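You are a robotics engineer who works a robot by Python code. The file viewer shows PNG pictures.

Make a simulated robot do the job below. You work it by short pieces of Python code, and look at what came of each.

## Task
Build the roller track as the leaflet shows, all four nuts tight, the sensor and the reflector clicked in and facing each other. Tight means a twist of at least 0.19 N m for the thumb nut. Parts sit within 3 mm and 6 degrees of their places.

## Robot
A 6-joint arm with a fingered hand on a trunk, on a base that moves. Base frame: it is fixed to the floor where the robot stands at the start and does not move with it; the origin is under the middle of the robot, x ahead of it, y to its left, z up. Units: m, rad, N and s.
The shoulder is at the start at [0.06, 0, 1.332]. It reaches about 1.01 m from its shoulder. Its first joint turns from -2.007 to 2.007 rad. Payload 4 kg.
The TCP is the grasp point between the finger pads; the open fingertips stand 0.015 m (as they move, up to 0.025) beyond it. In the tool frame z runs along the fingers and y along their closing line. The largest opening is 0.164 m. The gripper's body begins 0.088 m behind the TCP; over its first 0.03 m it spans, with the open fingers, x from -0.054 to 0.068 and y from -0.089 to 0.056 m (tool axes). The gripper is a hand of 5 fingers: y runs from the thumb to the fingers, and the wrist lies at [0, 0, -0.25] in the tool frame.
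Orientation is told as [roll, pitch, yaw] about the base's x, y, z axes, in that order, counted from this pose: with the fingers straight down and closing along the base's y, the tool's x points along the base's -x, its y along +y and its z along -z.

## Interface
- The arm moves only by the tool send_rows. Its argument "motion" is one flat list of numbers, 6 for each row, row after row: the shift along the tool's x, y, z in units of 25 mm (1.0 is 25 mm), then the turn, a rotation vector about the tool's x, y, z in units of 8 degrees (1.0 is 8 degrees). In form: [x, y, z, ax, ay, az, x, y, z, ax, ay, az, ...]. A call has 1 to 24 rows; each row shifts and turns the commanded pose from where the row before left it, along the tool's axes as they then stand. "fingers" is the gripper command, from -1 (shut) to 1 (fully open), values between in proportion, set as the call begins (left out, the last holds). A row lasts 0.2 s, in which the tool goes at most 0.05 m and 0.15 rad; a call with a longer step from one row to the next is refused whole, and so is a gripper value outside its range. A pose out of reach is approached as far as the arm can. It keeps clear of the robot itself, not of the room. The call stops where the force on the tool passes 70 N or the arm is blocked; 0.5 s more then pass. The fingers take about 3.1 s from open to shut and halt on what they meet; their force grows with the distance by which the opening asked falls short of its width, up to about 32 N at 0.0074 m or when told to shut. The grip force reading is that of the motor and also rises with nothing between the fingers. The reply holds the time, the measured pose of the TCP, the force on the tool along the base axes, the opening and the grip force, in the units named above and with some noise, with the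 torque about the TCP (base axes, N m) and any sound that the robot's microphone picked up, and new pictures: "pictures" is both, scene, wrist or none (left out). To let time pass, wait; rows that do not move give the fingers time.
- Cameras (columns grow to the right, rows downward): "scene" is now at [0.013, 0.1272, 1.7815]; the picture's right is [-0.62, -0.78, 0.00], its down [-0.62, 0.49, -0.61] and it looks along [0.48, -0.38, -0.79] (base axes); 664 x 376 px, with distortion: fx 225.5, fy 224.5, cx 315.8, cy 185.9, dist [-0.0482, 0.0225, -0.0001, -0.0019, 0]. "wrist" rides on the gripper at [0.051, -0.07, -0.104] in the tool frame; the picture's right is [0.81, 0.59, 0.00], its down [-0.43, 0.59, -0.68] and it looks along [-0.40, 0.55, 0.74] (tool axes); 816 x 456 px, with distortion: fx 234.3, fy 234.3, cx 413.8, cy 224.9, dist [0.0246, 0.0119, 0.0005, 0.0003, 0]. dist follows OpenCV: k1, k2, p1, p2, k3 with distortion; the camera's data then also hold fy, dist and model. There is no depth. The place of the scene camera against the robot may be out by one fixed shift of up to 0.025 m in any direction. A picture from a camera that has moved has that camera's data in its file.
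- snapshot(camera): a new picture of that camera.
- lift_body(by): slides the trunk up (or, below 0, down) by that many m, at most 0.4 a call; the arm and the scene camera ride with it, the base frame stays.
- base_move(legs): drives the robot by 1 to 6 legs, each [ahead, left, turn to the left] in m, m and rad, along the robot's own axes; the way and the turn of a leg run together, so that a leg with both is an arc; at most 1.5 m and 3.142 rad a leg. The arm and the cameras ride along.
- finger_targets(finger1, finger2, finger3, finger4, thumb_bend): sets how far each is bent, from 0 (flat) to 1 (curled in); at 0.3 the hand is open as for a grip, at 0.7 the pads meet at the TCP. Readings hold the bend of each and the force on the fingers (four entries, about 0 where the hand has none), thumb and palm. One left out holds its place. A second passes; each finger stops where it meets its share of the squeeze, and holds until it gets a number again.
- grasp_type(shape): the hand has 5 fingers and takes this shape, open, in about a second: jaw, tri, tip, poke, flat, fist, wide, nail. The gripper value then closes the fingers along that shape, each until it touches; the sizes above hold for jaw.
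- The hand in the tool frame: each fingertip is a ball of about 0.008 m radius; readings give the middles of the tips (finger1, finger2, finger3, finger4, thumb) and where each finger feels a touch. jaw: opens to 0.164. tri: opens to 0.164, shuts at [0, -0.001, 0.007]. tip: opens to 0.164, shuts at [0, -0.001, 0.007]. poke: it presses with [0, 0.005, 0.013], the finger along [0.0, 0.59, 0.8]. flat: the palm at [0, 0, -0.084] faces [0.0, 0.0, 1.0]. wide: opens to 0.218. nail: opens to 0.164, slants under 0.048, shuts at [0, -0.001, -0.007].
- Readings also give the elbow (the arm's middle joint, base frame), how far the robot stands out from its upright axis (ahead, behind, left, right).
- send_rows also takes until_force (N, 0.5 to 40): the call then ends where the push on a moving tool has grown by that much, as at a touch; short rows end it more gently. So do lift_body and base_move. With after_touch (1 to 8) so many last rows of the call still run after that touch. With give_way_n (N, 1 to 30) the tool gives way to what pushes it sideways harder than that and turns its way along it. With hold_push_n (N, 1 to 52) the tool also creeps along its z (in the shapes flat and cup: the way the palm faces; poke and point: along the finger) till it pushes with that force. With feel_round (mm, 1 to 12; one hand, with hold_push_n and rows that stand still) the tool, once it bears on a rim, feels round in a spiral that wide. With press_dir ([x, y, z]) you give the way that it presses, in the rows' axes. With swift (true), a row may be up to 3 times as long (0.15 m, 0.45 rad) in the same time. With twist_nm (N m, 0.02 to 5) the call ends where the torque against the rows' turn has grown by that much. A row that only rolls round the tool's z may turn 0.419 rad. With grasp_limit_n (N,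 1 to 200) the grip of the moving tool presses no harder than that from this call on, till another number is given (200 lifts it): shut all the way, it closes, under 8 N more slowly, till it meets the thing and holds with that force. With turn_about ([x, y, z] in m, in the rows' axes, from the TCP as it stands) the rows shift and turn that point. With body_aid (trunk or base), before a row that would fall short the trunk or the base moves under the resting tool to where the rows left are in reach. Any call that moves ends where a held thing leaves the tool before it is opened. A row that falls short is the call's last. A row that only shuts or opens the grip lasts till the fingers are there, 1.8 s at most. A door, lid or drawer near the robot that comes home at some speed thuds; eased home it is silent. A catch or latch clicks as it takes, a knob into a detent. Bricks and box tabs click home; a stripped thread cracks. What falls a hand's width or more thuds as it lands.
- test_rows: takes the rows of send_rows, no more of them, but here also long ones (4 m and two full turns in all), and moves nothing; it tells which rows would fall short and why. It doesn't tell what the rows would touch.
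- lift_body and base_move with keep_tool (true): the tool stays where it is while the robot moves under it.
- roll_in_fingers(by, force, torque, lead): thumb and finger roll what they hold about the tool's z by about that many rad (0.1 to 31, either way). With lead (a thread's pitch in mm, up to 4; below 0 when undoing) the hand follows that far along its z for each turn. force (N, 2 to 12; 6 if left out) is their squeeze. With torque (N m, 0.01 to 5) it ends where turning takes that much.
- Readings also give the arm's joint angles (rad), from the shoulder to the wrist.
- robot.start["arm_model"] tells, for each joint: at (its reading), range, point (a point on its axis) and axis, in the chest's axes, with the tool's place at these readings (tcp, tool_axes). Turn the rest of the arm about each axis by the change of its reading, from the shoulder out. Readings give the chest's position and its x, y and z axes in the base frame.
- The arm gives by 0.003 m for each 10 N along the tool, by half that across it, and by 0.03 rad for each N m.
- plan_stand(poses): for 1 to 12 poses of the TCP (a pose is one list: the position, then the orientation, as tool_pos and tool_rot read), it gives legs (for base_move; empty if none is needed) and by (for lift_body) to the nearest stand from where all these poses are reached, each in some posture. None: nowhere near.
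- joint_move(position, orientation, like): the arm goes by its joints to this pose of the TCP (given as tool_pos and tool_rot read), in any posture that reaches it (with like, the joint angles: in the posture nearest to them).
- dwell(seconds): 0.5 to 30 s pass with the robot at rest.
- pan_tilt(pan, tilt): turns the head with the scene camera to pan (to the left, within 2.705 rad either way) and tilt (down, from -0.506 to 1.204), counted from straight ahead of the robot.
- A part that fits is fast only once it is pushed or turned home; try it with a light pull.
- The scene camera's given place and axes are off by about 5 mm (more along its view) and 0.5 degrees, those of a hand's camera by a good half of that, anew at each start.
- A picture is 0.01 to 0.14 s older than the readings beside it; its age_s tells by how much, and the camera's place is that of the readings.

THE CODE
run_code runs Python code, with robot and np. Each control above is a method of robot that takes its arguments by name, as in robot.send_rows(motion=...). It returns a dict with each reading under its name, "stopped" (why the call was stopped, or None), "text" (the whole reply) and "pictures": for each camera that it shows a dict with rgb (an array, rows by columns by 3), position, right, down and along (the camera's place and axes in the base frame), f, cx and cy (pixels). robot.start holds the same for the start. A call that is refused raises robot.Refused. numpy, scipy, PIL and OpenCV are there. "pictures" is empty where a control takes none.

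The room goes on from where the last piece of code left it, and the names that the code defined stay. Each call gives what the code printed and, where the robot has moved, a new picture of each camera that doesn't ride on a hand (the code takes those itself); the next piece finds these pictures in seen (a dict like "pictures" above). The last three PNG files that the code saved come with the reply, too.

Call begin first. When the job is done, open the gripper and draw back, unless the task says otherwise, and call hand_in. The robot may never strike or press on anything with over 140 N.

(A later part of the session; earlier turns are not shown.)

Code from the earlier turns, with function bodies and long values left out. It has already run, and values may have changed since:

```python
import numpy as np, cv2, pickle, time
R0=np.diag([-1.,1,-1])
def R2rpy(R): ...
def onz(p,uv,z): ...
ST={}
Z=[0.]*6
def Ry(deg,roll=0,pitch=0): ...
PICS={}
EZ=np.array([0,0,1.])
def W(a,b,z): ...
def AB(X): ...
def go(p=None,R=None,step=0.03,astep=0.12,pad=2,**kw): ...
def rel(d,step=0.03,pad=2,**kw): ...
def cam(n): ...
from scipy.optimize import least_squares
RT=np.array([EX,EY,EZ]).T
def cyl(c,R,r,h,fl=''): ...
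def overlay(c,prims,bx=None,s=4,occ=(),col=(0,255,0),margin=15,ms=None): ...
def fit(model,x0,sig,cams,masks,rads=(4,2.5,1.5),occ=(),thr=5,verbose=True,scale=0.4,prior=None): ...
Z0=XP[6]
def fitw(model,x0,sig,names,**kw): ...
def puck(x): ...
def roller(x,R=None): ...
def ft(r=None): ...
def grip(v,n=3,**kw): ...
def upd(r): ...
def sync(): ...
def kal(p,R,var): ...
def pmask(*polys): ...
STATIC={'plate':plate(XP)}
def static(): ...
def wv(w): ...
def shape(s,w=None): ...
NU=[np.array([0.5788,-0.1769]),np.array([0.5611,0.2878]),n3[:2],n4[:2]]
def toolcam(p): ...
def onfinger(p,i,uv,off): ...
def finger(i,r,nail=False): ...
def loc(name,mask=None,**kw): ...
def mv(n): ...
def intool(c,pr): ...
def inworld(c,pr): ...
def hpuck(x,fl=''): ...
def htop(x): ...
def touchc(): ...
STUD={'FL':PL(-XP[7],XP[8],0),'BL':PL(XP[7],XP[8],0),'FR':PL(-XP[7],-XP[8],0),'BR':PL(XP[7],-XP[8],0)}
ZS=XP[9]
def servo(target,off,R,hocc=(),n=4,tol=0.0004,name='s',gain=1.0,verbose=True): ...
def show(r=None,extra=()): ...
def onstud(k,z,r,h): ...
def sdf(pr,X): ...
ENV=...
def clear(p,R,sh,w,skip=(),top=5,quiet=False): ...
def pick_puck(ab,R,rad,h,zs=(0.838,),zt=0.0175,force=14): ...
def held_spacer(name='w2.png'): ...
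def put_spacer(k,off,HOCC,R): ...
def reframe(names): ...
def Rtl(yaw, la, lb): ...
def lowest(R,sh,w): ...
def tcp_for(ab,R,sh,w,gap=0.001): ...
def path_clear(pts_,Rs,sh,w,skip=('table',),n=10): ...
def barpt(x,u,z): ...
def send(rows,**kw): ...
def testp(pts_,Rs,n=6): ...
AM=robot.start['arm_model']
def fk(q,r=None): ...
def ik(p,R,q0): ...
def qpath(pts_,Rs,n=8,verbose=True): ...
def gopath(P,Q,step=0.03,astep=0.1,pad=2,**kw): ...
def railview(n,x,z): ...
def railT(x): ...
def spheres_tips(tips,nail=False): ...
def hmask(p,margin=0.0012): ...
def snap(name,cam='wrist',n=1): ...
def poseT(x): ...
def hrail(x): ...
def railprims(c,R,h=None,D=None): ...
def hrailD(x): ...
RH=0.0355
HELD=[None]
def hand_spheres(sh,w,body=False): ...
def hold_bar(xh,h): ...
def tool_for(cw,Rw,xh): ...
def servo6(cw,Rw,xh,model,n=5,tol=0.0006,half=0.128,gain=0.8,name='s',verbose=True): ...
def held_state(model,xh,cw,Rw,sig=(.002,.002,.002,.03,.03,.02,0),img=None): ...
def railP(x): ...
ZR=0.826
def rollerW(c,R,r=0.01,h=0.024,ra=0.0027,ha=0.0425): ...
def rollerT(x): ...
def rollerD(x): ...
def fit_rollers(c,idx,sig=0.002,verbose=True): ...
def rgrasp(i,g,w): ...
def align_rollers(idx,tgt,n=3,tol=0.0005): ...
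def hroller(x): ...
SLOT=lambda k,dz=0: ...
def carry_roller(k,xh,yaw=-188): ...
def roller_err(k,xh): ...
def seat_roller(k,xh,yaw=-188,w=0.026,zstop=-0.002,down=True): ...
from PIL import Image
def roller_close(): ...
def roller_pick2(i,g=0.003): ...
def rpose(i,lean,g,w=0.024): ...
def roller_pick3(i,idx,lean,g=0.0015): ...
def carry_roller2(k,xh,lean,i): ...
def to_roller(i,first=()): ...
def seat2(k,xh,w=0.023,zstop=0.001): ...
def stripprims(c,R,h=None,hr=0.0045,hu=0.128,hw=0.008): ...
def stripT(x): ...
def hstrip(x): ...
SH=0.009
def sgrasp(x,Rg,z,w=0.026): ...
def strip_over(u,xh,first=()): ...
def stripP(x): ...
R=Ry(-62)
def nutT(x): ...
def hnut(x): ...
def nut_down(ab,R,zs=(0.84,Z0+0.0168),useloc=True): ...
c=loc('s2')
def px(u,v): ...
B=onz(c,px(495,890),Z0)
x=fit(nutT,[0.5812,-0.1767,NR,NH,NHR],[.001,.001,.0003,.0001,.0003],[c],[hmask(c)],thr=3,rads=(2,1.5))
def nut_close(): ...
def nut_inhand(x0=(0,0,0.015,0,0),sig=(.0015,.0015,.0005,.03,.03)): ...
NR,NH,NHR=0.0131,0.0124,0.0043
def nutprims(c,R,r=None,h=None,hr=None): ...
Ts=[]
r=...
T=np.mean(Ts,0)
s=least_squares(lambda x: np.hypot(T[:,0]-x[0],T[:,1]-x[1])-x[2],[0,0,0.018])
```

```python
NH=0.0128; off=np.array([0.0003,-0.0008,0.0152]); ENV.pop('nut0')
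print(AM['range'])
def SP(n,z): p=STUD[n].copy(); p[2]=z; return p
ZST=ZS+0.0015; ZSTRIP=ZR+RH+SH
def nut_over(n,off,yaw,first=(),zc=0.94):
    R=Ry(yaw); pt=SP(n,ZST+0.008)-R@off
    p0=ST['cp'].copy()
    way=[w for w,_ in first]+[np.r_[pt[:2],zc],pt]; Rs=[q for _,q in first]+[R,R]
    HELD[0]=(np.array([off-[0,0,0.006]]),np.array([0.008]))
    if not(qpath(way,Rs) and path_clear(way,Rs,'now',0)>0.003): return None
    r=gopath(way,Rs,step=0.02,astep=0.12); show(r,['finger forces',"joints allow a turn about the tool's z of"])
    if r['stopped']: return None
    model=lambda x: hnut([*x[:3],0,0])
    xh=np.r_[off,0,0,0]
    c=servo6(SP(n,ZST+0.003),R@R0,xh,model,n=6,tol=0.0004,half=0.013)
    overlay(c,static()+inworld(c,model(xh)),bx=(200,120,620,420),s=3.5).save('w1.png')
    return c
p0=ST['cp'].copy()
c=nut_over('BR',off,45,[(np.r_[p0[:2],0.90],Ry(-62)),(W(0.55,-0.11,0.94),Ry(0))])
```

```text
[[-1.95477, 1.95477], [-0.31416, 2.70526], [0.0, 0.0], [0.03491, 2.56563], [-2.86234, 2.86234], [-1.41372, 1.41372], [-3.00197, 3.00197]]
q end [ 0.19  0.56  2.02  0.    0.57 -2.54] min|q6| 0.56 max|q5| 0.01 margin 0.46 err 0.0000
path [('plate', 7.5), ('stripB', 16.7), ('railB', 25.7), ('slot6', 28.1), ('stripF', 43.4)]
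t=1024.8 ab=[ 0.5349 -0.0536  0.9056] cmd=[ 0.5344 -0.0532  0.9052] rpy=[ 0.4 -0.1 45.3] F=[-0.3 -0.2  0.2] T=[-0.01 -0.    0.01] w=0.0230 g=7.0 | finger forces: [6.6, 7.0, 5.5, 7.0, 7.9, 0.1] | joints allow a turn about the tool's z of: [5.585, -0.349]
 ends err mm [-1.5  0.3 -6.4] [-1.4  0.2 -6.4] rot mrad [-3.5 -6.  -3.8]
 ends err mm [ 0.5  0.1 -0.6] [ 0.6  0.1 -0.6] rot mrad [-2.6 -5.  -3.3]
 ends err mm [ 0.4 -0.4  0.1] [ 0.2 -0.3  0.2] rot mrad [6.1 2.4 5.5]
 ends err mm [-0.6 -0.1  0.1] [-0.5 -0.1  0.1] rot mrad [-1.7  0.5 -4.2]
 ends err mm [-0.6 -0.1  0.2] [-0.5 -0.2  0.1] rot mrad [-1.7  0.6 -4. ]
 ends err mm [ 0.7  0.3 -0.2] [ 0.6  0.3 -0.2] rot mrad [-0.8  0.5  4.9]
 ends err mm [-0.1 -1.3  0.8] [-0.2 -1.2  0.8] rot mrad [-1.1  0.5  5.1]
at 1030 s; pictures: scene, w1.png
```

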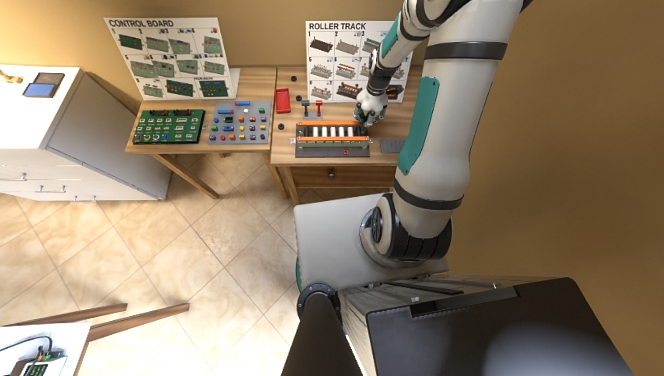

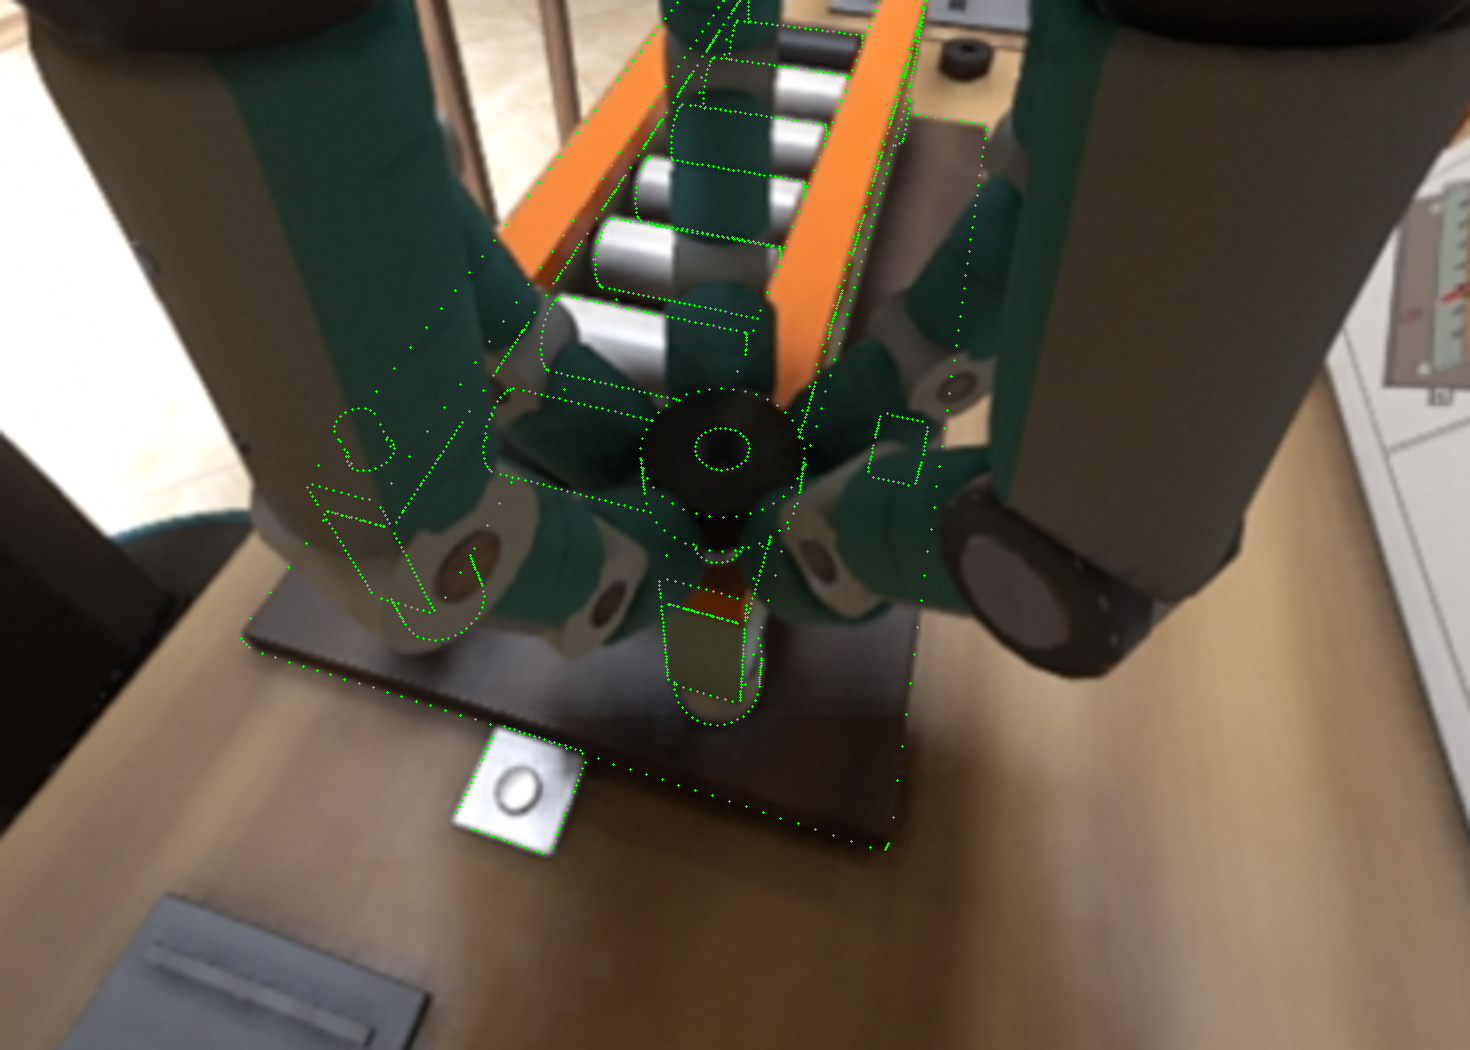

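```python
nutm=hnut([*off,0,0])
c=servo(SP('BR',ZST+0.002),off,Ry(45),nutm,n=5,tol=0.0005,gain=0.7)
def nut_state(n,off):
    snap('s',n=2); c=loc('s',occ=inworld(cam('s'),hnut([*off,0,0])),update=False,verbose=False)
    e=AB(c['TP']+c['TR']@off-SP(n,ZSTRIP)); print(' nut bottom rel. strip top mm',np.round(e*1000,2),'tilt mrad',np.round(AB(-c['TR'][:,2])[:2]*1000,1),'reading z %.2f'%((ST['p'][2]-off[2]-ZSTRIP)*1000)); return e,c
r=rel(EZ*-0.009,step=0.0007,until_force=2.5,pad=3); show(r,['finger forces'])
e,c=nut_state('BR',off)
```

```text
servo err mm [-0.18 -1.25 -0.17] rot mrad [-1.2  0.5  5.1] reading-vision [ 0.2 -0.5 -0.7]
 servo err mm [-0.03  0.18 -0.4 ] rot mrad [-1.2  1.   5.3] reading-vision [-0.9 -0.3 -0.6]
t=1033.7 ab=[ 0.533  -0.0525  0.8923] cmd=[ 0.533  -0.0525  0.8923] rpy=[ 0.  -0.2 44.9] F=[ 0.2  0.5 -1.7] T=[0.02 0.01 0.  ] w=0.0218 g=7.3 STOP: stopped in row 10: the force on the tool changed by as much as was asked | finger forces: [6.3, 6.6, 5.7, 7.3, 6.9, 0.0]
 nut bottom rel. strip top mm [-0.05  0.34  6.73] tilt mrad [ 0.3 -0.7] reading z 6.57
at 1034 s; pictures: scene
```

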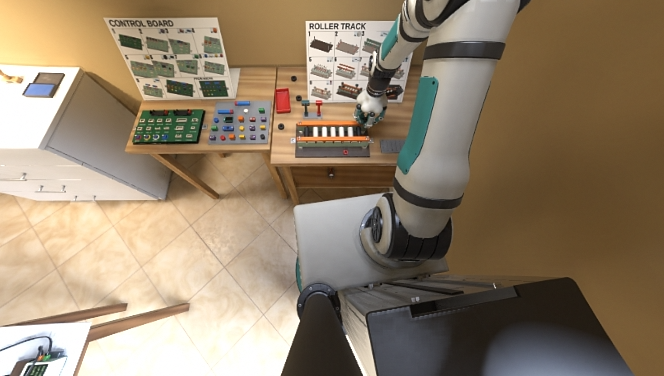

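```python
def turn(ang,per=0.14,about=None,pad=2,**kw):
    n=int(np.ceil(abs(ang)/per)); rows=[[0,0,0,0,0,np.degrees(ang/n)/8]]*n+[[0]*6]*pad
    assert len(rows)<=24
    if about is not None: kw['turn_about']=[float(v) for v in about]
    r=upd(robot.send_rows(motion=[float(v) for q in rows for v in q],**kw)); sync(); return r
print(Z)
r=turn(1.7,about=[off[0],off[1],0],hold_push_n=2,twist_nm=0.15); show(r,['finger forces',"joints allow a turn about the tool's z of"]); print(r['text'][:600])
e,c=nut_state('BR',off)
```

```text
[0.0, 0.0, 0.0, 0.0, 0.0, 0.0]
t=1037.1 ab=[ 0.5332 -0.0529  0.8925] cmd=[ 0.5332 -0.0529  0.8925] rpy=[ -0.2  -0.3 -52.4] F=[1.2 1.4 2.3] T=[-0.01  0.01 -0.01] w=0.0230 g=6.2 | finger forces: [7.6, 7.3, 6.1, 7.1, 6.2, 0.0] | joints allow a turn about the tool's z of: [3.84, -2.094]
time_s: 1037.1
tool_pos: [0.5205, -0.1265, 0.8923]
tool_rot: [-0.003, -0.005, -0.914]
ft_force: [1.8, 1.2, 2.5]
mean force: [1.35, 1.24, 2.28]
wrist_torque: [-0.01, 0.01, -0.01]
width: 0.023
grip_force: 6.2
shape: jaw
bend: [0.65, 0.65, 0.66, 0.65, 0.63]
finger forces: [7.6, 7.3, 6.1, 7.1, 6.2, 0.0]
fingertips: [[0.0183, -0.0057, 0.0074], [0.0107, 0.0147, 0.0068], [-0.0101, 0.0137, 0.0067], [-0.0177, -0.0063, 0.0071], [0.0001, -0.019, 0.0065]]
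touch: [[0.0121, -0.005, 0.0068], [0.0077, 0.0106, 0.0068], [-0.0077, 0.0086, 0.0063], [-0.0131, -0.0035, 0.0067], [0.0009, -0.0137, 0.0058]]
joint angl
 nut bottom rel. strip top mm [-0.32  0.24  6.17] tilt mrad [-3.9  5.9] reading z 6.77
at 1037 s; pictures: scene
```

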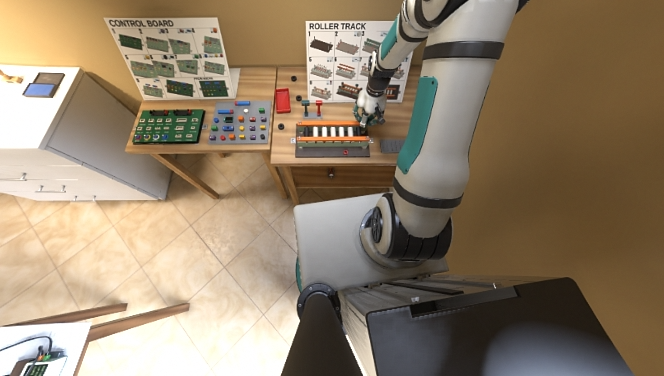

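```python
r=turn(3.05,about=[off[0],off[1],0],hold_push_n=2,twist_nm=0.15); show(r,['finger forces',"joints allow a turn about the tool's z of"])
e,c=nut_state('BR',off)
x=nut_inhand((*off,0,0),(.001,.001,.001,.02,.02))
```

```text
t=1042.1 ab=[ 0.5324 -0.0552  0.8917] cmd=[ 0.5324 -0.0552  0.8917] rpy=[  0.1   0.1 133. ] F=[0.4 0.2 2. ] T=[ 0.02 -0.06  0.  ] w=0.0230 g=7.2 | finger forces: [7.1, 6.5, 5.7, 7.1, 7.0, 0.0] | joints allow a turn about the tool's z of: [0.698, -5.236]
 nut bottom rel. strip top mm [-0.9   0.07  5.42] tilt mrad [1.  2.8] reading z 5.97
fit [ 0.     -0.0009  0.0152  0.0032  0.005 ] sd(mm) [ 0.33  0.47  0.63 15.98 16.04] n 43 med 0.27
tips centre [ 0.0004 -0.0013  0.0065] radii [0.0192 0.018  0.0164 0.0193 0.0206]
at 1042 s; pictures: scene, w1.png
```

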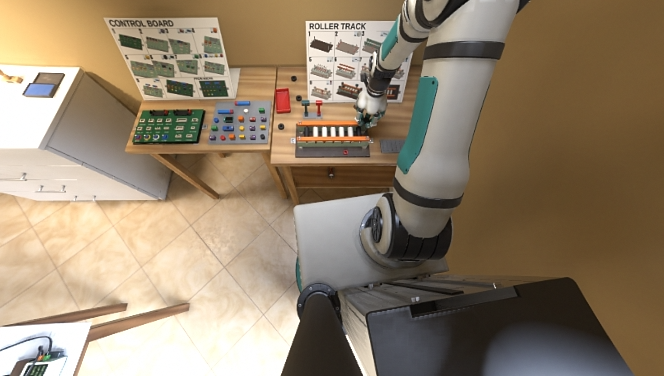

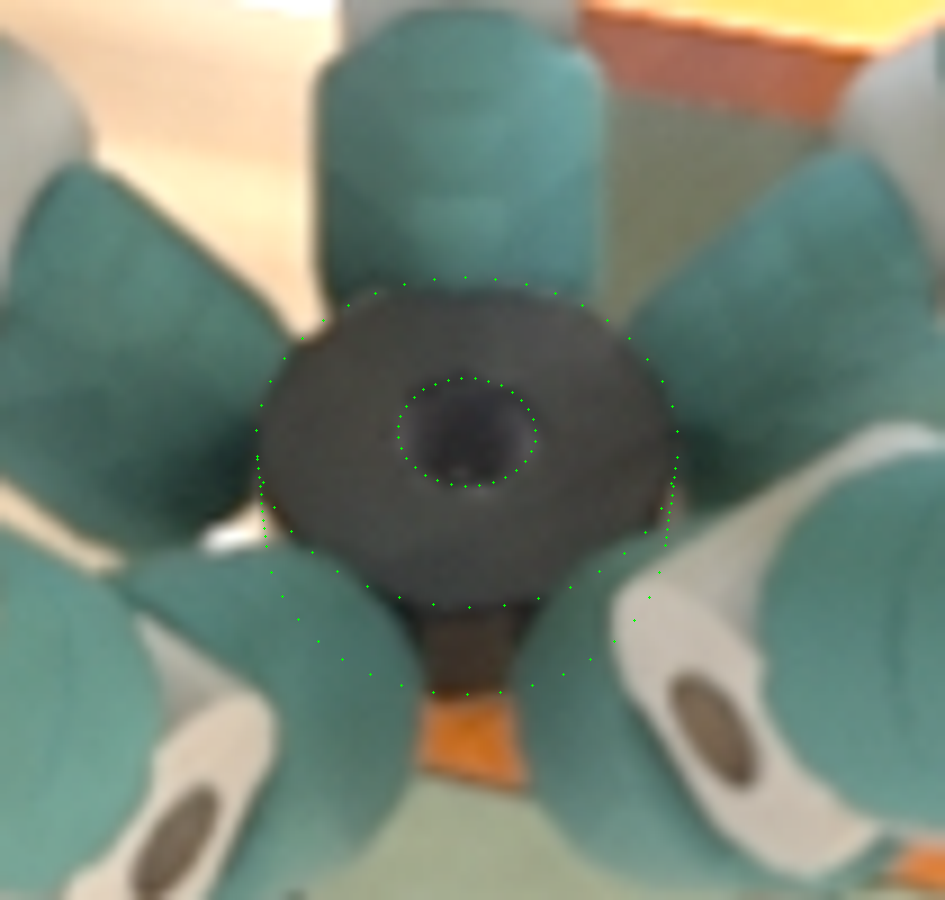

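```python
z0=ST['p'][2]
r=rel(EZ*0.003,step=0.0005,until_force=4,pad=3); show(r,['finger forces']); print((ST['p'][2]-z0)*1000)
e,c=nut_state('BR',off)
```

```text
t=1043.7 ab=[ 0.5325 -0.0549  0.8919] cmd=[ 0.5325 -0.0549  0.8919] rpy=[  0.2  -0.1 133.3] F=[ 1.  -1.6 -1.8] T=[-0.03  0.03  0.02] w=0.0231 g=7.3 STOP: stopped in row 5: the force on the tool changed by as much as was asked | finger forces: [7.2, 7.6, 5.9, 6.3, 6.1, 0.1]
0.200000000000089
 nut bottom rel. strip top mm [-0.83  0.31  5.56] tilt mrad [1.9 2.5] reading z 6.17
at 1044 s; pictures: scene
```

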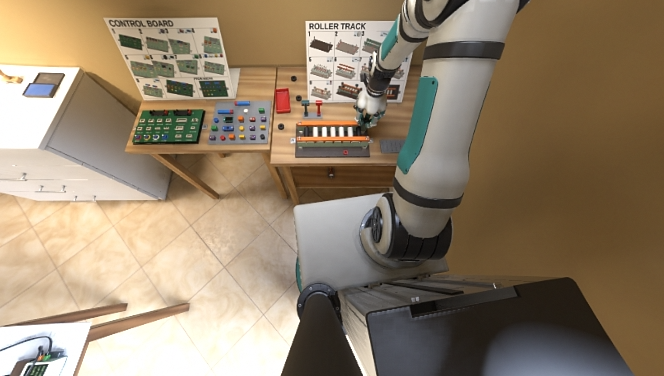

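```python
JK="joints allow a turn about the tool's z of"
def tipcircle(n=3):
    T=np.mean([send([Z])['fingertips'] for i in range(n)],0)
    s=least_squares(lambda x: np.hypot(T[:,0]-x[0],T[:,1]-x[1])-x[2],[0,0,0.018]); return s.x
def yawnow(): 
    y=np.degrees(R2rpy(ST['R'])[2]); 
    return y
def regrip(n,hb,yaw0=45,force=7):
    """hb: nut bottom above strip top"""
    r=grip(wv(0.038),n=3)
    back=-(ST['r'][JK][1]); ang=(np.radians(yaw0-yawnow()))%(2*np.pi)
    if ang>back-0.1: ang=back-0.15
    zt=ZSTRIP+max(hb,0.0012)+0.0168
    if ST['cp'][2]<zt: rel(EZ*(zt-ST['cp'][2]),step=0.002,pad=0)
    r=turn(-ang,per=0.3,pad=1); 
    if r['stopped']: show(r); return None
    R=Ry(yawnow()); go(SP(n,zt),R,step=0.002)
    c=servo(SP(n,zt),np.zeros(3),R,intool(cam('s'),[])or hnut([0,0,0.0168,0,0]),n=2,tol=0.0007,gain=0.7,verbose=False)
    p=snap('g',n=2); c=loc('g',occ=nutprims(SP(n,ZSTRIP+hb),RT),update=False,verbose=False)
    x=fit(lambda x: nutprims(SP(n,ZSTRIP+x[0])+W(x[1],x[2],0),RT),[hb,0,0],[.002,.0002,.0002],[c],[hmask(c)],thr=3,rads=(3,2,1.5),verbose=False)
    print(' nut height above strip %.2f mm'%(x[0]*1000),'tcp-stud',np.round(AB(c['TP']-SP(n,zt))*1000,1))
    r=grip(-1,n=6,grasp_limit_n=force); tc=tipcircle(2); show(ST['r'],['finger forces']); print(' tip circle',np.round(tc*1000,1))
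    return x[0],tc
def stroke(tc,total=None,tw=0.12,push=2):
    total=total or min(5.0,ST['r'][JK][0]-0.35); y0=ST['r']['joint angles'][6]
    for part in (total/2,total/2):
        r=turn(part,about=[tc[0],tc[1],0],hold_push_n=push,twist_nm=tw,pad=1); show(r)
        if r['stopped']: break
    d=ST['r']['joint angles'][6]-y0; print(' turned %.2f rad'%d); return d,r['stopped']
o=regrip('BR',0.0055)
if o: d,st=stroke(o[1])
```

```text
nut height above strip 6.27 mm tcp-stud [-0.3  0.5  0.5]
t=1053.5 ab=[ 0.5329 -0.0531  0.8935] cmd=[ 0.5334 -0.0529  0.8934] rpy=[ 0.2 -0.1 44.8] F=[ 1.2  0.7 -0.1] T=[ 0.04 -0.01  0.01] w=0.0210 g=4.7 | finger forces: [4.1, 5.4, 4.5, 5.8, 5.7, 0.1]
 tip circle [ 0.2 -0.3 18.7]
t=1057.8 ab=[ 0.5334 -0.0544  0.8927] cmd=[ 0.5334 -0.0544  0.8927] rpy=[  0.1   0.  -98.4] F=[2.  1.3 1.7] T=[-0.01 -0.03  0.02] w=0.0200 g=6.8
t=1062.0 ab=[ 0.5321 -0.0535  0.8912] cmd=[ 0.5321 -0.0535  0.8912] rpy=[ -0.2  -0.2 118.5] F=[ 0.1 -0.7  1.4] T=[-0.01 -0.03  0.02] w=0.0213 g=5.3
 turned 5.00 rad
at 1062 s; pictures: scene
```

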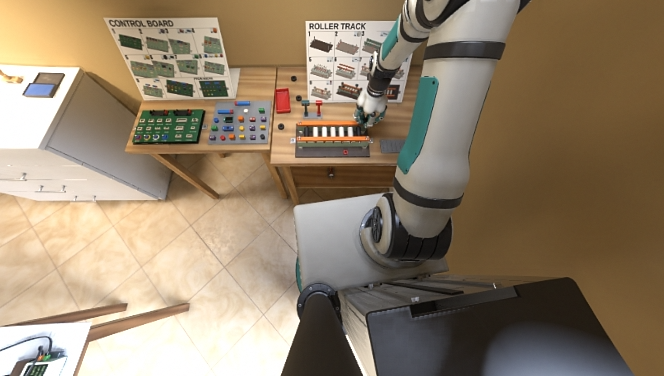

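```python
hb=0.0045
for k in range(2):
    o=regrip('BR',hb)
    if not o: break
    d,st=stroke(o[1]); hb=o[0]-0.0015*d/(2*np.pi)-0.0005
    if st: break
```

```text
nut height above strip 5.18 mm tcp-stud [ 0.7 -0.6 -0.5]
t=1074.1 ab=[ 0.5344 -0.0542  0.8919] cmd=[ 0.5345 -0.054   0.8913] rpy=[ 0.2 -0.2 44.6] F=[ 0.1  1.4 -0.4] T=[0.05 0.03 0.  ] w=0.0198 g=7.0 | finger forces: [6.0, 7.3, 8.2, 6.6, 7.2, 0.0]
 tip circle [ 0.6  0.3 18.4]
t=1078.1 ab=[ 0.5326 -0.0555  0.8908] cmd=[ 0.5326 -0.0555  0.8908] rpy=[  0.1   0.3 -98.7] F=[-1.5  4.8  2.7] T=[0.03 0.   0.03] w=0.0201 g=6.8
t=1082.2 ab=[ 0.5336 -0.0541  0.8898] cmd=[ 0.5336 -0.0541  0.8898] rpy=[ -0.3  -0.5 118.1] F=[-0.   3.6  2.4] T=[0.09 0.   0.02] w=0.0194 g=7.3
 turned 4.99 rad
 nut height above strip 3.90 mm tcp-stud [ 0.3  0.7 -0.1]
t=1094.5 ab=[ 0.5335 -0.0527  0.8907] cmd=[ 0.534  -0.0527  0.8907] rpy=[-0.1  0.2 45.3] F=[ 0.4  1.7 -0.2] T=[0.04 0.01 0.02] w=0.0209 g=6.9 | finger forces: [4.8, 7.6, 7.1, 6.0, 8.2, 0.0]
 tip circle [ 0.6 -0.1 18.6]
t=1098.7 ab=[ 0.5333 -0.0543  0.8913] cmd=[ 0.5333 -0.0543  0.8913] rpy=[ -0.1  -0.1 -98.2] F=[ 1.9 -1.8  0. ] T=[-0.01  0.02  0.05] w=0.0219 g=7.4
t=1102.7 ab=[ 0.5321 -0.0543  0.8906] cmd=[ 0.5321 -0.0543  0.8906] rpy=[ -0.1   0.1 118.5] F=[1.  3.  3.5] T=[ 0.03 -0.02  0.01] w=0.0219 g=6.9
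 turned 5.00 rad
at 1103 s; pictures: scene
```

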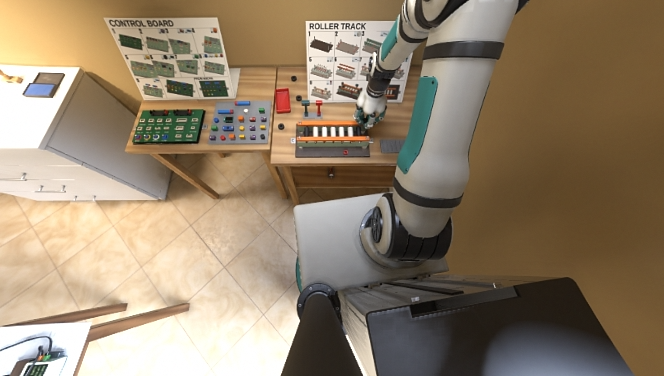

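```python
for k in range(3):
    o=regrip('BR',hb)
    if not o: break
    d,st=stroke(o[1]); hb=o[0]-0.0015*d/(2*np.pi)-0.0005
    if st: break
def tq(n=8):
    T=np.array([send([Z])['wrist_torque'] for i in range(n)]); return T[:,2].mean(),T[:,2].std()
print(tq())
```

```text
nut height above strip 3.12 mm tcp-stud [ 0.8 -0.5 -0.2]
t=1113.6 ab=[ 0.5342 -0.0538  0.8881] cmd=[ 0.5346 -0.0539  0.8893] rpy=[ 0.2  0.  44.7] F=[-0.9  0.6 -0.2] T=[-0.03 -0.   -0.01] w=0.0218 g=6.7 | finger forces: [6.5, 6.3, 6.8, 6.7, 5.4, 0.0]
 tip circle [-0.2  0.8 18.7]
t=1117.6 ab=[ 0.5334 -0.0527  0.8895] cmd=[ 0.5334 -0.0527  0.8895] rpy=[  0.2  -0.1 -98.3] F=[ 0.3 -1.6  1.7] T=[-0.09  0.02  0.03] w=0.0219 g=6.8
t=1121.7 ab=[ 0.5339 -0.0532  0.8874] cmd=[ 0.5339 -0.0532  0.8874] rpy=[ -0.1  -0.2 118.1] F=[1.  0.3 2.6] T=[-0.04 -0.02  0.1 ] w=0.0211 g=6.7
 turned 5.00 rad
 nut height above strip 2.03 mm tcp-stud [ 0.2  0.4 -1.7]
t=1131.3 ab=[ 0.5337 -0.0533  0.8871] cmd=[ 0.534  -0.0529  0.887 ] rpy=[ 0.3  0.1 45.2] F=[-0.4  1.1  0.2] T=[0.02 0.01 0.01] w=0.0225 g=6.5 | finger forces: [5.3, 6.3, 7.5, 5.3, 6.5, 0.0]
 tip circle [-0.2 -0.4 18.5]
t=1132.5 ab=[ 0.5337 -0.0531  0.8869] cmd=[ 0.5337 -0.0531  0.8869] rpy=[ 0.1  0.  30. ] F=[ 0.1  2.3 -0.1] T=[0.02 0.01 0.15] w=0.0225 g=7.1 STOP: stopped in row 4: the torque grew by the amount asked; the commanded pose is now the measured one
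 turned 0.27 rad
(np.float64(0.20750000000000002), np.float64(0.017139136501002607))
at 1135 s; pictures: scene
```

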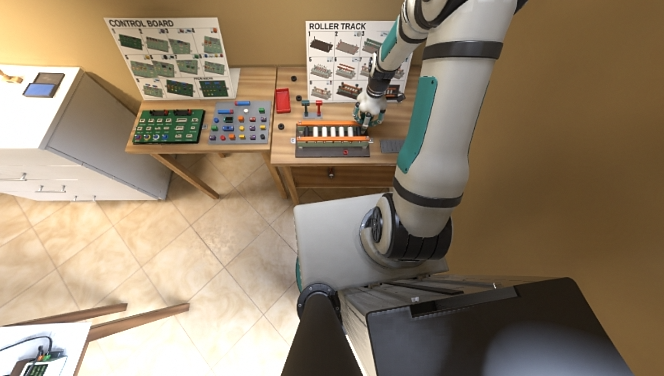

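```python
def tighten(tc,target=0.27,maxn=16,step=0.05):
    log=[]
    for i in range(maxn):
        rs=[send([Z]) for j in range(5)]; T=np.mean([q['wrist_torque'][2] for q in rs]); F=np.mean([q['ft_force'] for q in rs],0)
        snd=[(k,v) for q in rs for k,v in q.items() if 'sound' in k or 'heard' in k]
        log.append(T); print('  q7 %.3f T %.3f F %s z %.4f ff %s'%(ST['r']['joint angles'][6],T,np.round(AB(F),1),ST['p'][2],ST['r']['finger forces']),snd)
        if T>=target or snd or (len(log)>3 and T<max(log)-0.06): break
        st=step if T>target-0.1 else 2*step
        r=turn(st,per=0.03,about=[tc[0],tc[1],0],pad=2,twist_nm=0.12)
        if r['stopped'] or any('sound' in k for k in r): show(r)
    return log
log=tighten(o[1]); print(ST['r']['touch'])
```

```text
q7 -2.285 T 0.216 F [-2.2  1.2 -0. ] z 0.8870 ff [4.8, 6.4, 5.9, 7.7, 7.1, 0.1] []
  q7 -2.238 T 0.146 F [-3.3  1.3  0.4] z 0.8871 ff [5.8, 6.2, 7.3, 7.7, 7.5, 0.1] []
  q7 -2.140 T 0.220 F [-0.6 -0.9  2.6] z 0.8869 ff [5.5, 6.3, 6.8, 8.1, 8.7, 0.0] []
  q7 -2.091 T 0.230 F [ 0.6 -1.3  1.8] z 0.8868 ff [4.9, 6.0, 7.9, 7.9, 9.0, 0.0] []
  q7 -2.039 T 0.256 F [0.7 0.8 2.4] z 0.8868 ff [4.3, 6.1, 8.0, 7.8, 8.4, 0.0] []
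  q7 -1.993 T 0.284 F [1.2 1.1 2.9] z 0.8868 ff [4.1, 6.7, 8.1, 7.7, 8.4, 0.1] []
[[0.0128, -0.0065, 0.0052], [0.0077, 0.0101, 0.0064], [-0.0078, 0.0113, 0.0095], [-0.0131, -0.0051, 0.0062], [0.0001, -0.0127, 0.006]]
at 1151 s; pictures: scene
```

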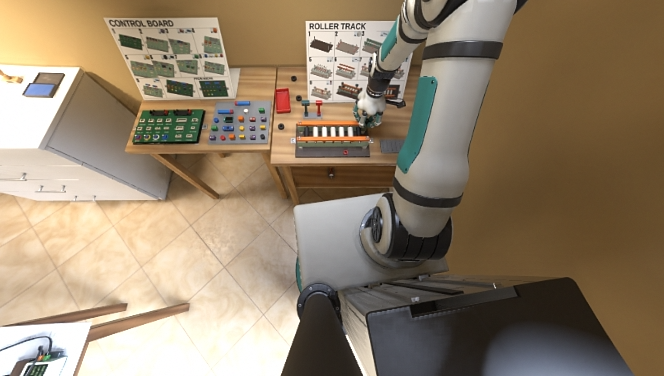

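```python
r=grip(wv(0.038),n=3); r=rel(EZ*0.0018,step=0.001,pad=3); show(r)
print('zero',tq(6))
p=snap('n0',n=3)
r=grip(-1,n=6,grasp_limit_n=8); tc=tipcircle(2); show(ST['r'],['finger forces','touch'])
log=tighten(tc,target=0.26,step=0.04); print(ST['r']['touch'])
```

```text
t=1153.9 ab=[ 0.5339 -0.0534  0.889 ] cmd=[ 0.533  -0.0535  0.8888] rpy=[ 0.1  0.1 12.7] F=[-0.6  0.2  0.1] T=[-0.01  0.03  0.02] w=0.0386 g=0.0
zero (np.float64(0.005), np.float64(0.017078251276599333))
t=1158.4 ab=[ 0.5341 -0.0536  0.8888] cmd=[ 0.533  -0.0535  0.8888] rpy=[ 0.1  0.1 12.9] F=[ 0.5 -0.8  0. ] T=[-0.02  0.01 -0.02] w=0.0209 g=5.5 | finger forces: [4.8, 5.5, 5.1, 4.6, 6.7, 0.0] | touch: [[0.0121, -0.0052, 0.0056], [0.0074, 0.0115, 0.0064], [-0.0073, 0.0101, 0.0072], [-0.0128, -0.0045, 0.0062], [0.0011, -0.0129, 0.0064]]
  q7 -1.981 T -0.000 F [ 1.  -1.1  0.2] z 0.8889 ff [4.6, 5.7, 5.5, 4.1, 7.3, 0.0] []
  q7 -1.901 T 0.134 F [ 0.4 -1.4  0.4] z 0.8891 ff [6.2, 9.3, 7.6, 5.4, 10.8, 0.1] []
  q7 -1.833 T 0.136 F [ 0.5 -2.1 -0.3] z 0.8890 ff [5.3, 9.1, 7.5, 5.5, 10.9, 0.0] []
  q7 -1.745 T 0.144 F [ 0.9 -2.1 -0.3] z 0.8892 ff [5.4, 9.1, 7.1, 5.6, 10.8, 0.0] []
  q7 -1.658 T 0.152 F [ 0.5 -1.9  0.3] z 0.8892 ff [5.4, 8.8, 7.6, 5.7, 10.9, 0.0] []
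  q7 -1.600 T 0.170 F [ 0.8 -1.3  0.5] z 0.8892 ff [5.5, 9.1, 8.0, 5.3, 10.6, 0.0] []
  q7 -1.555 T 0.126 F [ 0.5 -1.9  1.7] z 0.8889 ff [5.0, 8.8, 8.5, 6.2, 11.0, 0.0] []
  q7 -1.470 T 0.176 F [ 3.5 -1.6  0.2] z 0.8891 ff [4.4, 9.0, 8.4, 5.7, 11.0, 0.0] []
  q7 -1.424 T 0.172 F [ 0.7 -4.   0.3] z 0.8890 ff [5.1, 8.4, 7.5, 5.8, 11.7, 0.0] []
  q7 -1.398 T 0.194 F [ 2.7 -2.5  0.4] z 0.8890 ff [4.3, 8.5, 8.5, 5.9, 11.3, 0.1] []
  q7 -1.353 T 0.208 F [ 2.7 -1.9 -0. ] z 0.8891 ff [5.0, 8.9, 8.6, 5.7, 11.4, 0.0] []
  q7 -1.307 T 0.220 F [ 1.2  1.4 -0.2] z 0.8889 ff [4.8, 9.9, 7.8, 5.0, 10.2, 0.0] []
  q7 -1.265 T 0.202 F [ 1.1 -1.9  0.1] z 0.8890 ff [4.5, 8.6, 7.3, 5.3, 11.4, 0.0] []
  q7 -1.229 T 0.220 F [ 1.2 -2.5  0.1] z 0.8888 ff [4.3, 9.3, 7.1, 5.2, 12.2, 0.1] []
  q7 -1.189 T 0.210 F [ 1.  -2.5  0.3] z 0.8890 ff [4.2, 9.0, 6.9, 5.0, 12.1, 0.1] []
  q7 -1.141 T 0.214 F [-1.4 -1.6 -0.3] z 0.8889 ff [5.6, 8.8, 7.4, 4.2, 12.8, 0.1] []
[[0.0123, -0.0041, 0.0058], [0.009, 0.0108, 0.005], [-0.0068, 0.0104, 0.0075], [-0.0131, -0.0017, 0.006], [0.0008, -0.013, 0.0061]]
at 1201 s; pictures: scene
```

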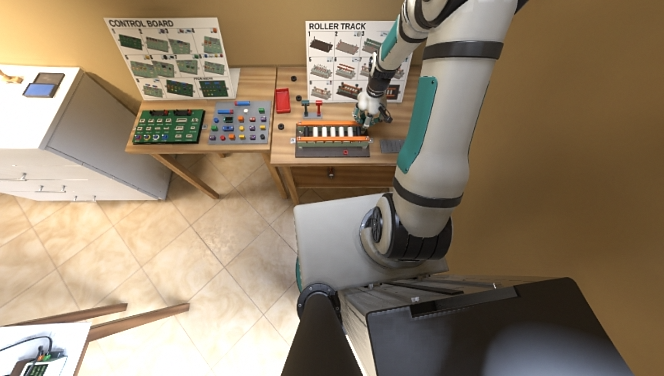

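```python
def nutcrop(name):
    im=PICS[name]['rgb'][::-1,::-1].astype(np.float32); cr=im[215:285,372:442]
    m=np.percentile(cr[22:45,20:50],90)*1.8
    return Image.fromarray(np.clip((cr/m)**0.8*255,0,255).astype(np.uint8)).resize((840,840),Image.BICUBIC)
p=snap('n1',n=5)
a,b=nutcrop('n0'),nutcrop('n1'); im=Image.new('RGB',(1680,840)); im.paste(a,(0,0)); im.paste(b,(840,0)); im.save('w1.png')
```

```text
at 1201 s; pictures: w1.png
```

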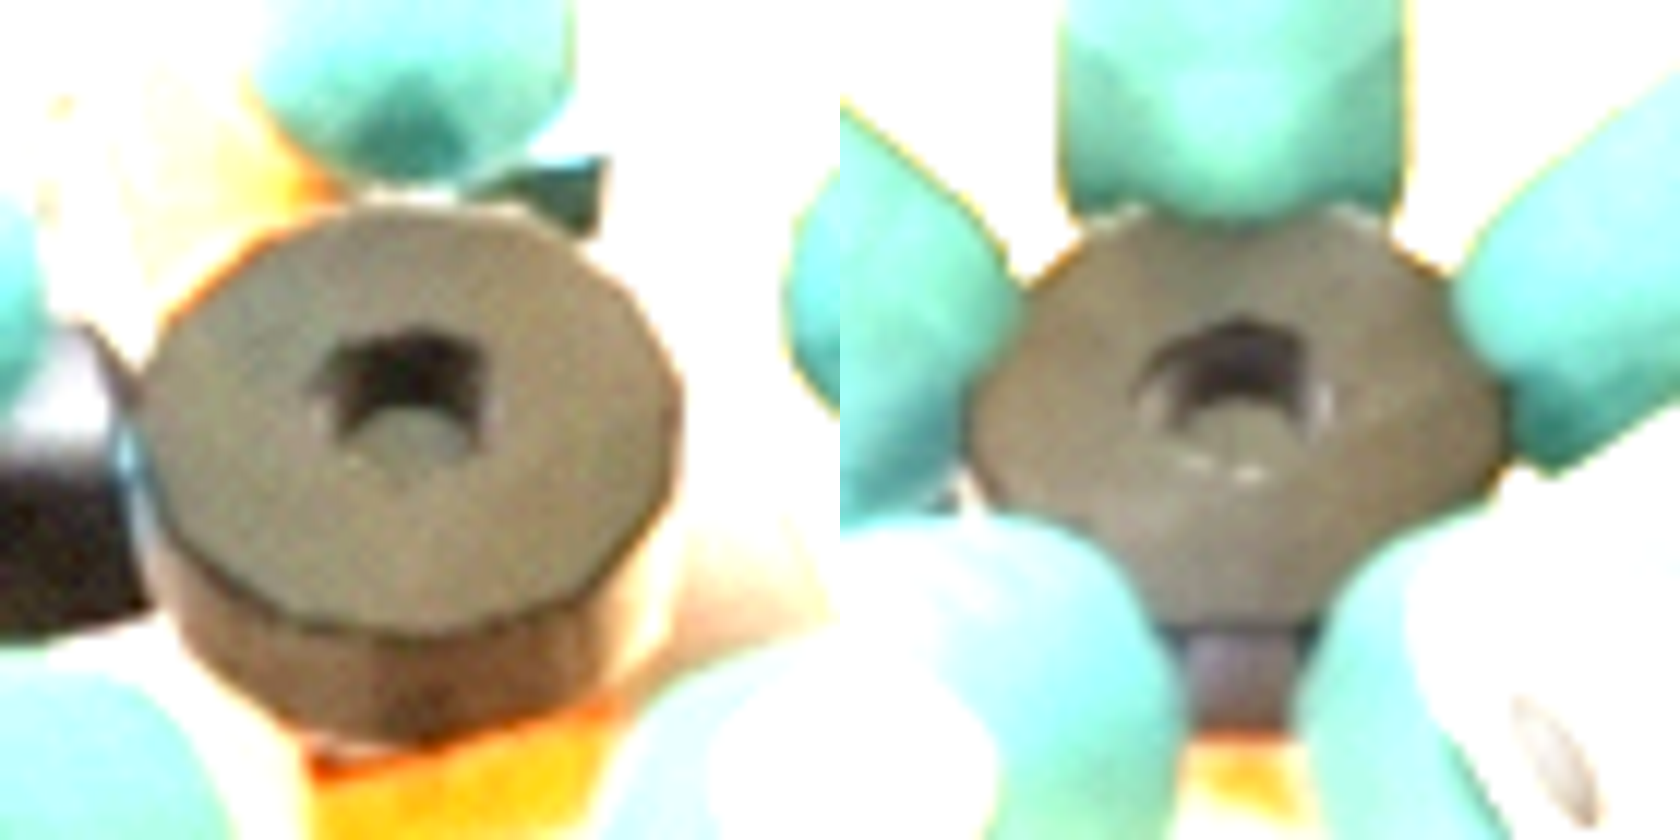

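```python
r=grip(wv(0.038),n=3); show(r)
p=snap('n0',n=5)
r=grip(-1,n=8,grasp_limit_n=18); tc=tipcircle(2); show(ST['r'],['finger forces','touch'])
p=snap('n2',n=5)
log=tighten(tc,target=0.27,step=0.02,maxn=12); print(ST['r']['touch'])
p=snap('n1',n=5)
im=Image.new('RGB',(1980,660))
for i,n in enumerate(['n0','n2','n1']): im.paste(nutcrop(n).resize((660,660)),(660*i,0))
im.save('w1.png')
```

```text
t=1202.3 ab=[ 0.5343 -0.0522  0.8889] cmd=[ 0.5337 -0.0537  0.889 ] rpy=[  0.1   0.1 -37.8] F=[ 0.1 -0.7  0. ] T=[-0.    0.02 -0.02] w=0.0382 g=0.1
t=1205.6 ab=[ 0.5348 -0.0526  0.8884] cmd=[ 0.5337 -0.0537  0.889 ] rpy=[  0.1   0.2 -37.9] F=[ 2.7 -1.3  0.4] T=[-0.01 -0.02  0.01] w=0.0200 g=18.1 | finger forces: [14.6, 16.3, 16.8, 15.8, 18.6, 0.1] | touch: [[0.0122, -0.0036, 0.0062], [0.0095, 0.01, 0.0067], [-0.0058, 0.0088, 0.0066], [-0.0115, -0.0028, 0.006], [0.0011, -0.0147, 0.007]]
  q7 -1.100 T -0.026 F [ 2.  -1.1  0.1] z 0.8884 ff [15.0, 17.0, 16.9, 16.2, 19.0, 0.1] []
  q7 -1.061 T 0.060 F [2.  1.8 0.1] z 0.8871 ff [16.2, 18.5, 17.1, 15.2, 19.5, 0.0] []
  q7 -1.031 T 0.132 F [2.7 1.4 0.2] z 0.8872 ff [16.4, 17.7, 18.7, 15.3, 20.6, 0.1] []
  q7 -0.986 T 0.236 F [ 3.4  1.9 -0. ] z 0.8873 ff [15.9, 16.4, 19.3, 14.7, 20.3, 0.0] []
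  q7 -0.965 T 0.250 F [3.1 2.  0.2] z 0.8873 ff [15.5, 16.2, 19.7, 15.3, 20.5, 0.0] []
  q7 -0.939 T 0.232 F [ 2.  -1.2  0.1] z 0.8873 ff [15.5, 15.0, 18.8, 16.2, 20.7, 0.1] []
  q7 -0.937 T 0.244 F [ 2.6  0.4 -0.2] z 0.8871 ff [15.7, 15.7, 20.0, 16.5, 21.0, 0.1] []
  q7 -0.915 T 0.260 F [ 1.5 -1.6  0. ] z 0.8871 ff [15.8, 15.0, 19.3, 16.5, 22.1, 0.0] []
  q7 -0.895 T 0.246 F [ 2.9  0.8 -0.1] z 0.8871 ff [15.5, 15.6, 20.1, 15.9, 21.2, 0.1] []
  q7 -0.871 T 0.242 F [ 2.7 -1.7 -0.2] z 0.8871 ff [15.1, 15.3, 19.9, 16.6, 21.7, 0.1] []
  q7 -0.836 T 0.260 F [ 3.6 -1.9  0.1] z 0.8871 ff [14.9, 15.0, 20.6, 17.1, 20.9, 0.0] []
  q7 -0.831 T 0.274 F [3.2 0.6 0.1] z 0.8871 ff [15.4, 15.6, 20.8, 16.2, 20.8, 0.1] []
[[0.0129, -0.0043, 0.0052], [0.0085, 0.0104, 0.0066], [-0.0078, 0.0088, 0.0068], [-0.0124, -0.0032, 0.0066], [0.0013, -0.0138, 0.007]]
at 1235 s; pictures: scene, w1.png
```

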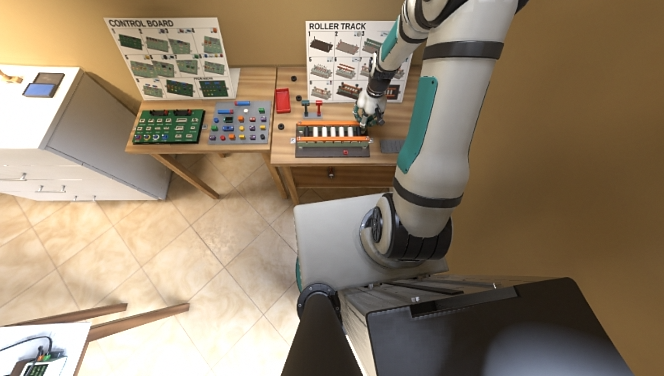

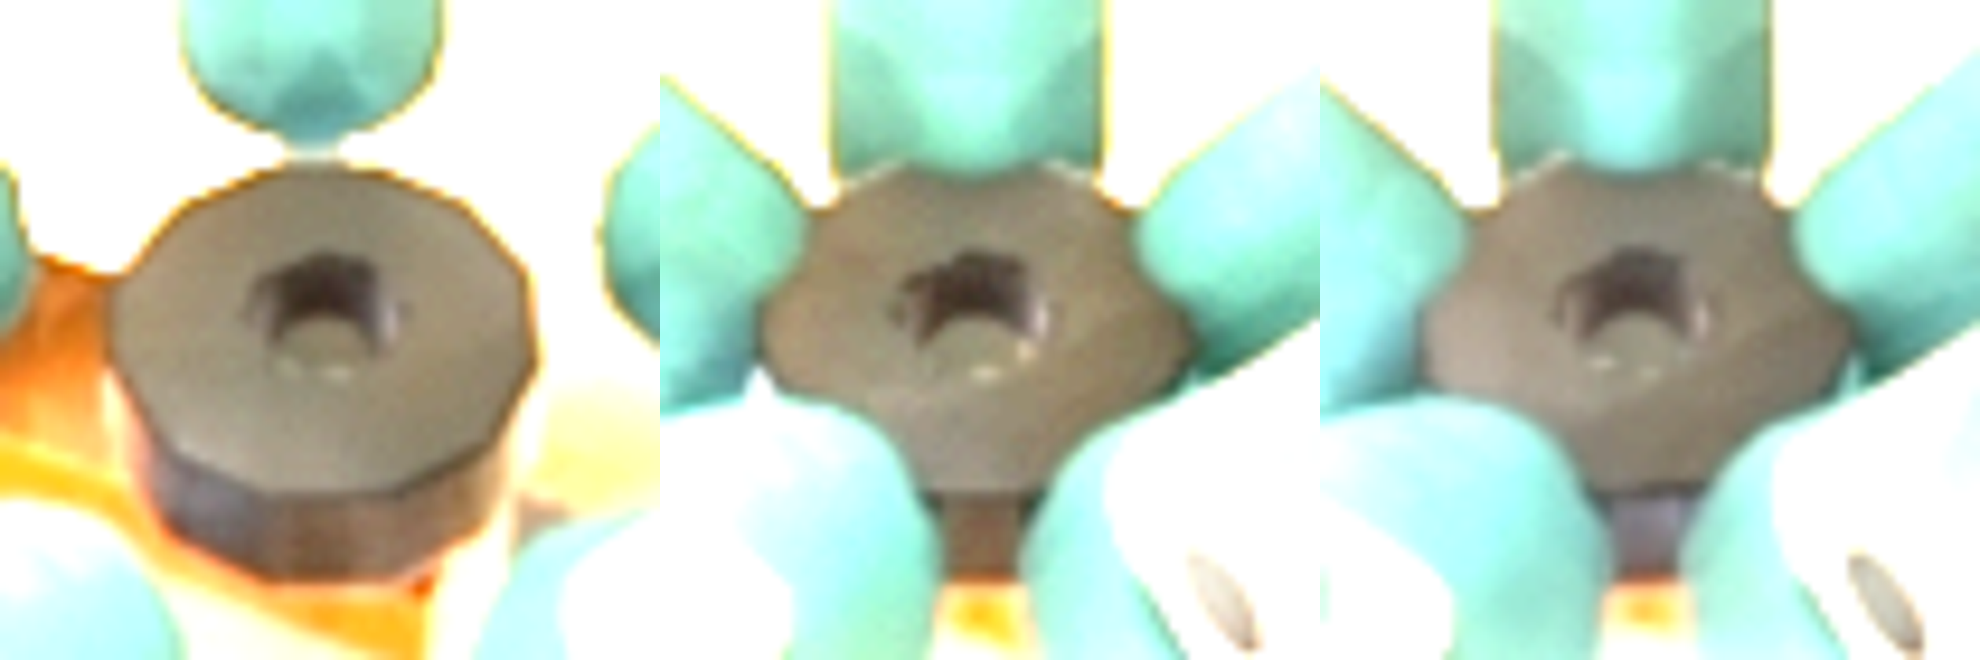

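```python
r=grip(wv(0.04),n=4); show(r); HELD[0]=None
r=rel(EZ*0.05,step=0.012); show(r)
p=snap('s',n=3); c=loc('s',occ=nutprims(SP('BR',ZSTRIP+0.001),RT))
x=fit(lambda x: nutprims(SP('BR',ZSTRIP+x[0])+W(x[1],x[2],0),RT),[0.001,0,0],[.002,.0002,.0002],[c],[hmask(c)],thr=3,rads=(3,2,1.5))
STATIC['nutBR']=nutprims(SP('BR',ZSTRIP+x[0]),RT)
R=Ry(-62)
for yaw in (-62,-98,-134,-170): print(yaw,end=' '); clear(W(NU[1][0],NU[1][1],Z0+0.016),Ry(yaw),'jaw',0.04)
```

```text
t=1236.8 ab=[ 0.5325 -0.0535  0.888 ] cmd=[ 0.5336 -0.054   0.8871] rpy=[  0.1  -0.1 -53.9] F=[1.1 0.3 0.2] T=[ 0.02  0.01 -0.01] w=0.0409 g=0.0
t=1238.4 ab=[ 0.5327 -0.0532  0.9382] cmd=[ 0.5331 -0.0536  0.9376] rpy=[  0.1  -0.1 -53.9] F=[-0.  -0.4  0.1] T=[ 0.01 -0.03  0.  ] w=0.0409 g=0.0
loc s TP [ 0.5323 -0.0525  0.9387] -cmd [-0.8  1.1  1. ] rot [-0.7  1.3 -3.9] sd [0.1  0.08 0.17 0.8  1.04 0.33] n 1003 med 0.32
fit [ 0.0019 -0.      0.0003] sd(mm) [0.4  0.18 0.11] n 66 med 0.26
-62 clear [('table', np.float64(1.0)), ('nut1', np.float64(7.3)), ('plate', np.float64(20.2)), ('tray', np.float64(24.6)), ('railB', np.float64(32.2))]
-98 clear [('table', np.float64(1.0)), ('nut1', np.float64(7.3)), ('railB', np.float64(10.3)), ('stripB', np.float64(11.1)), ('plate', np.float64(18.1))]
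-134 clear [('table', np.float64(1.0)), ('nut1', np.float64(7.3)), ('plate', np.float64(20.2)), ('tray', np.float64(24.6)), ('railB', np.float64(32.2))]
-170 clear [('table', np.float64(1.0)), ('nut1', np.float64(7.3)), ('railB', np.float64(10.3)), ('stripB', np.float64(11.1)), ('plate', np.float64(18.1))]
at 1238 s; pictures: scene
```

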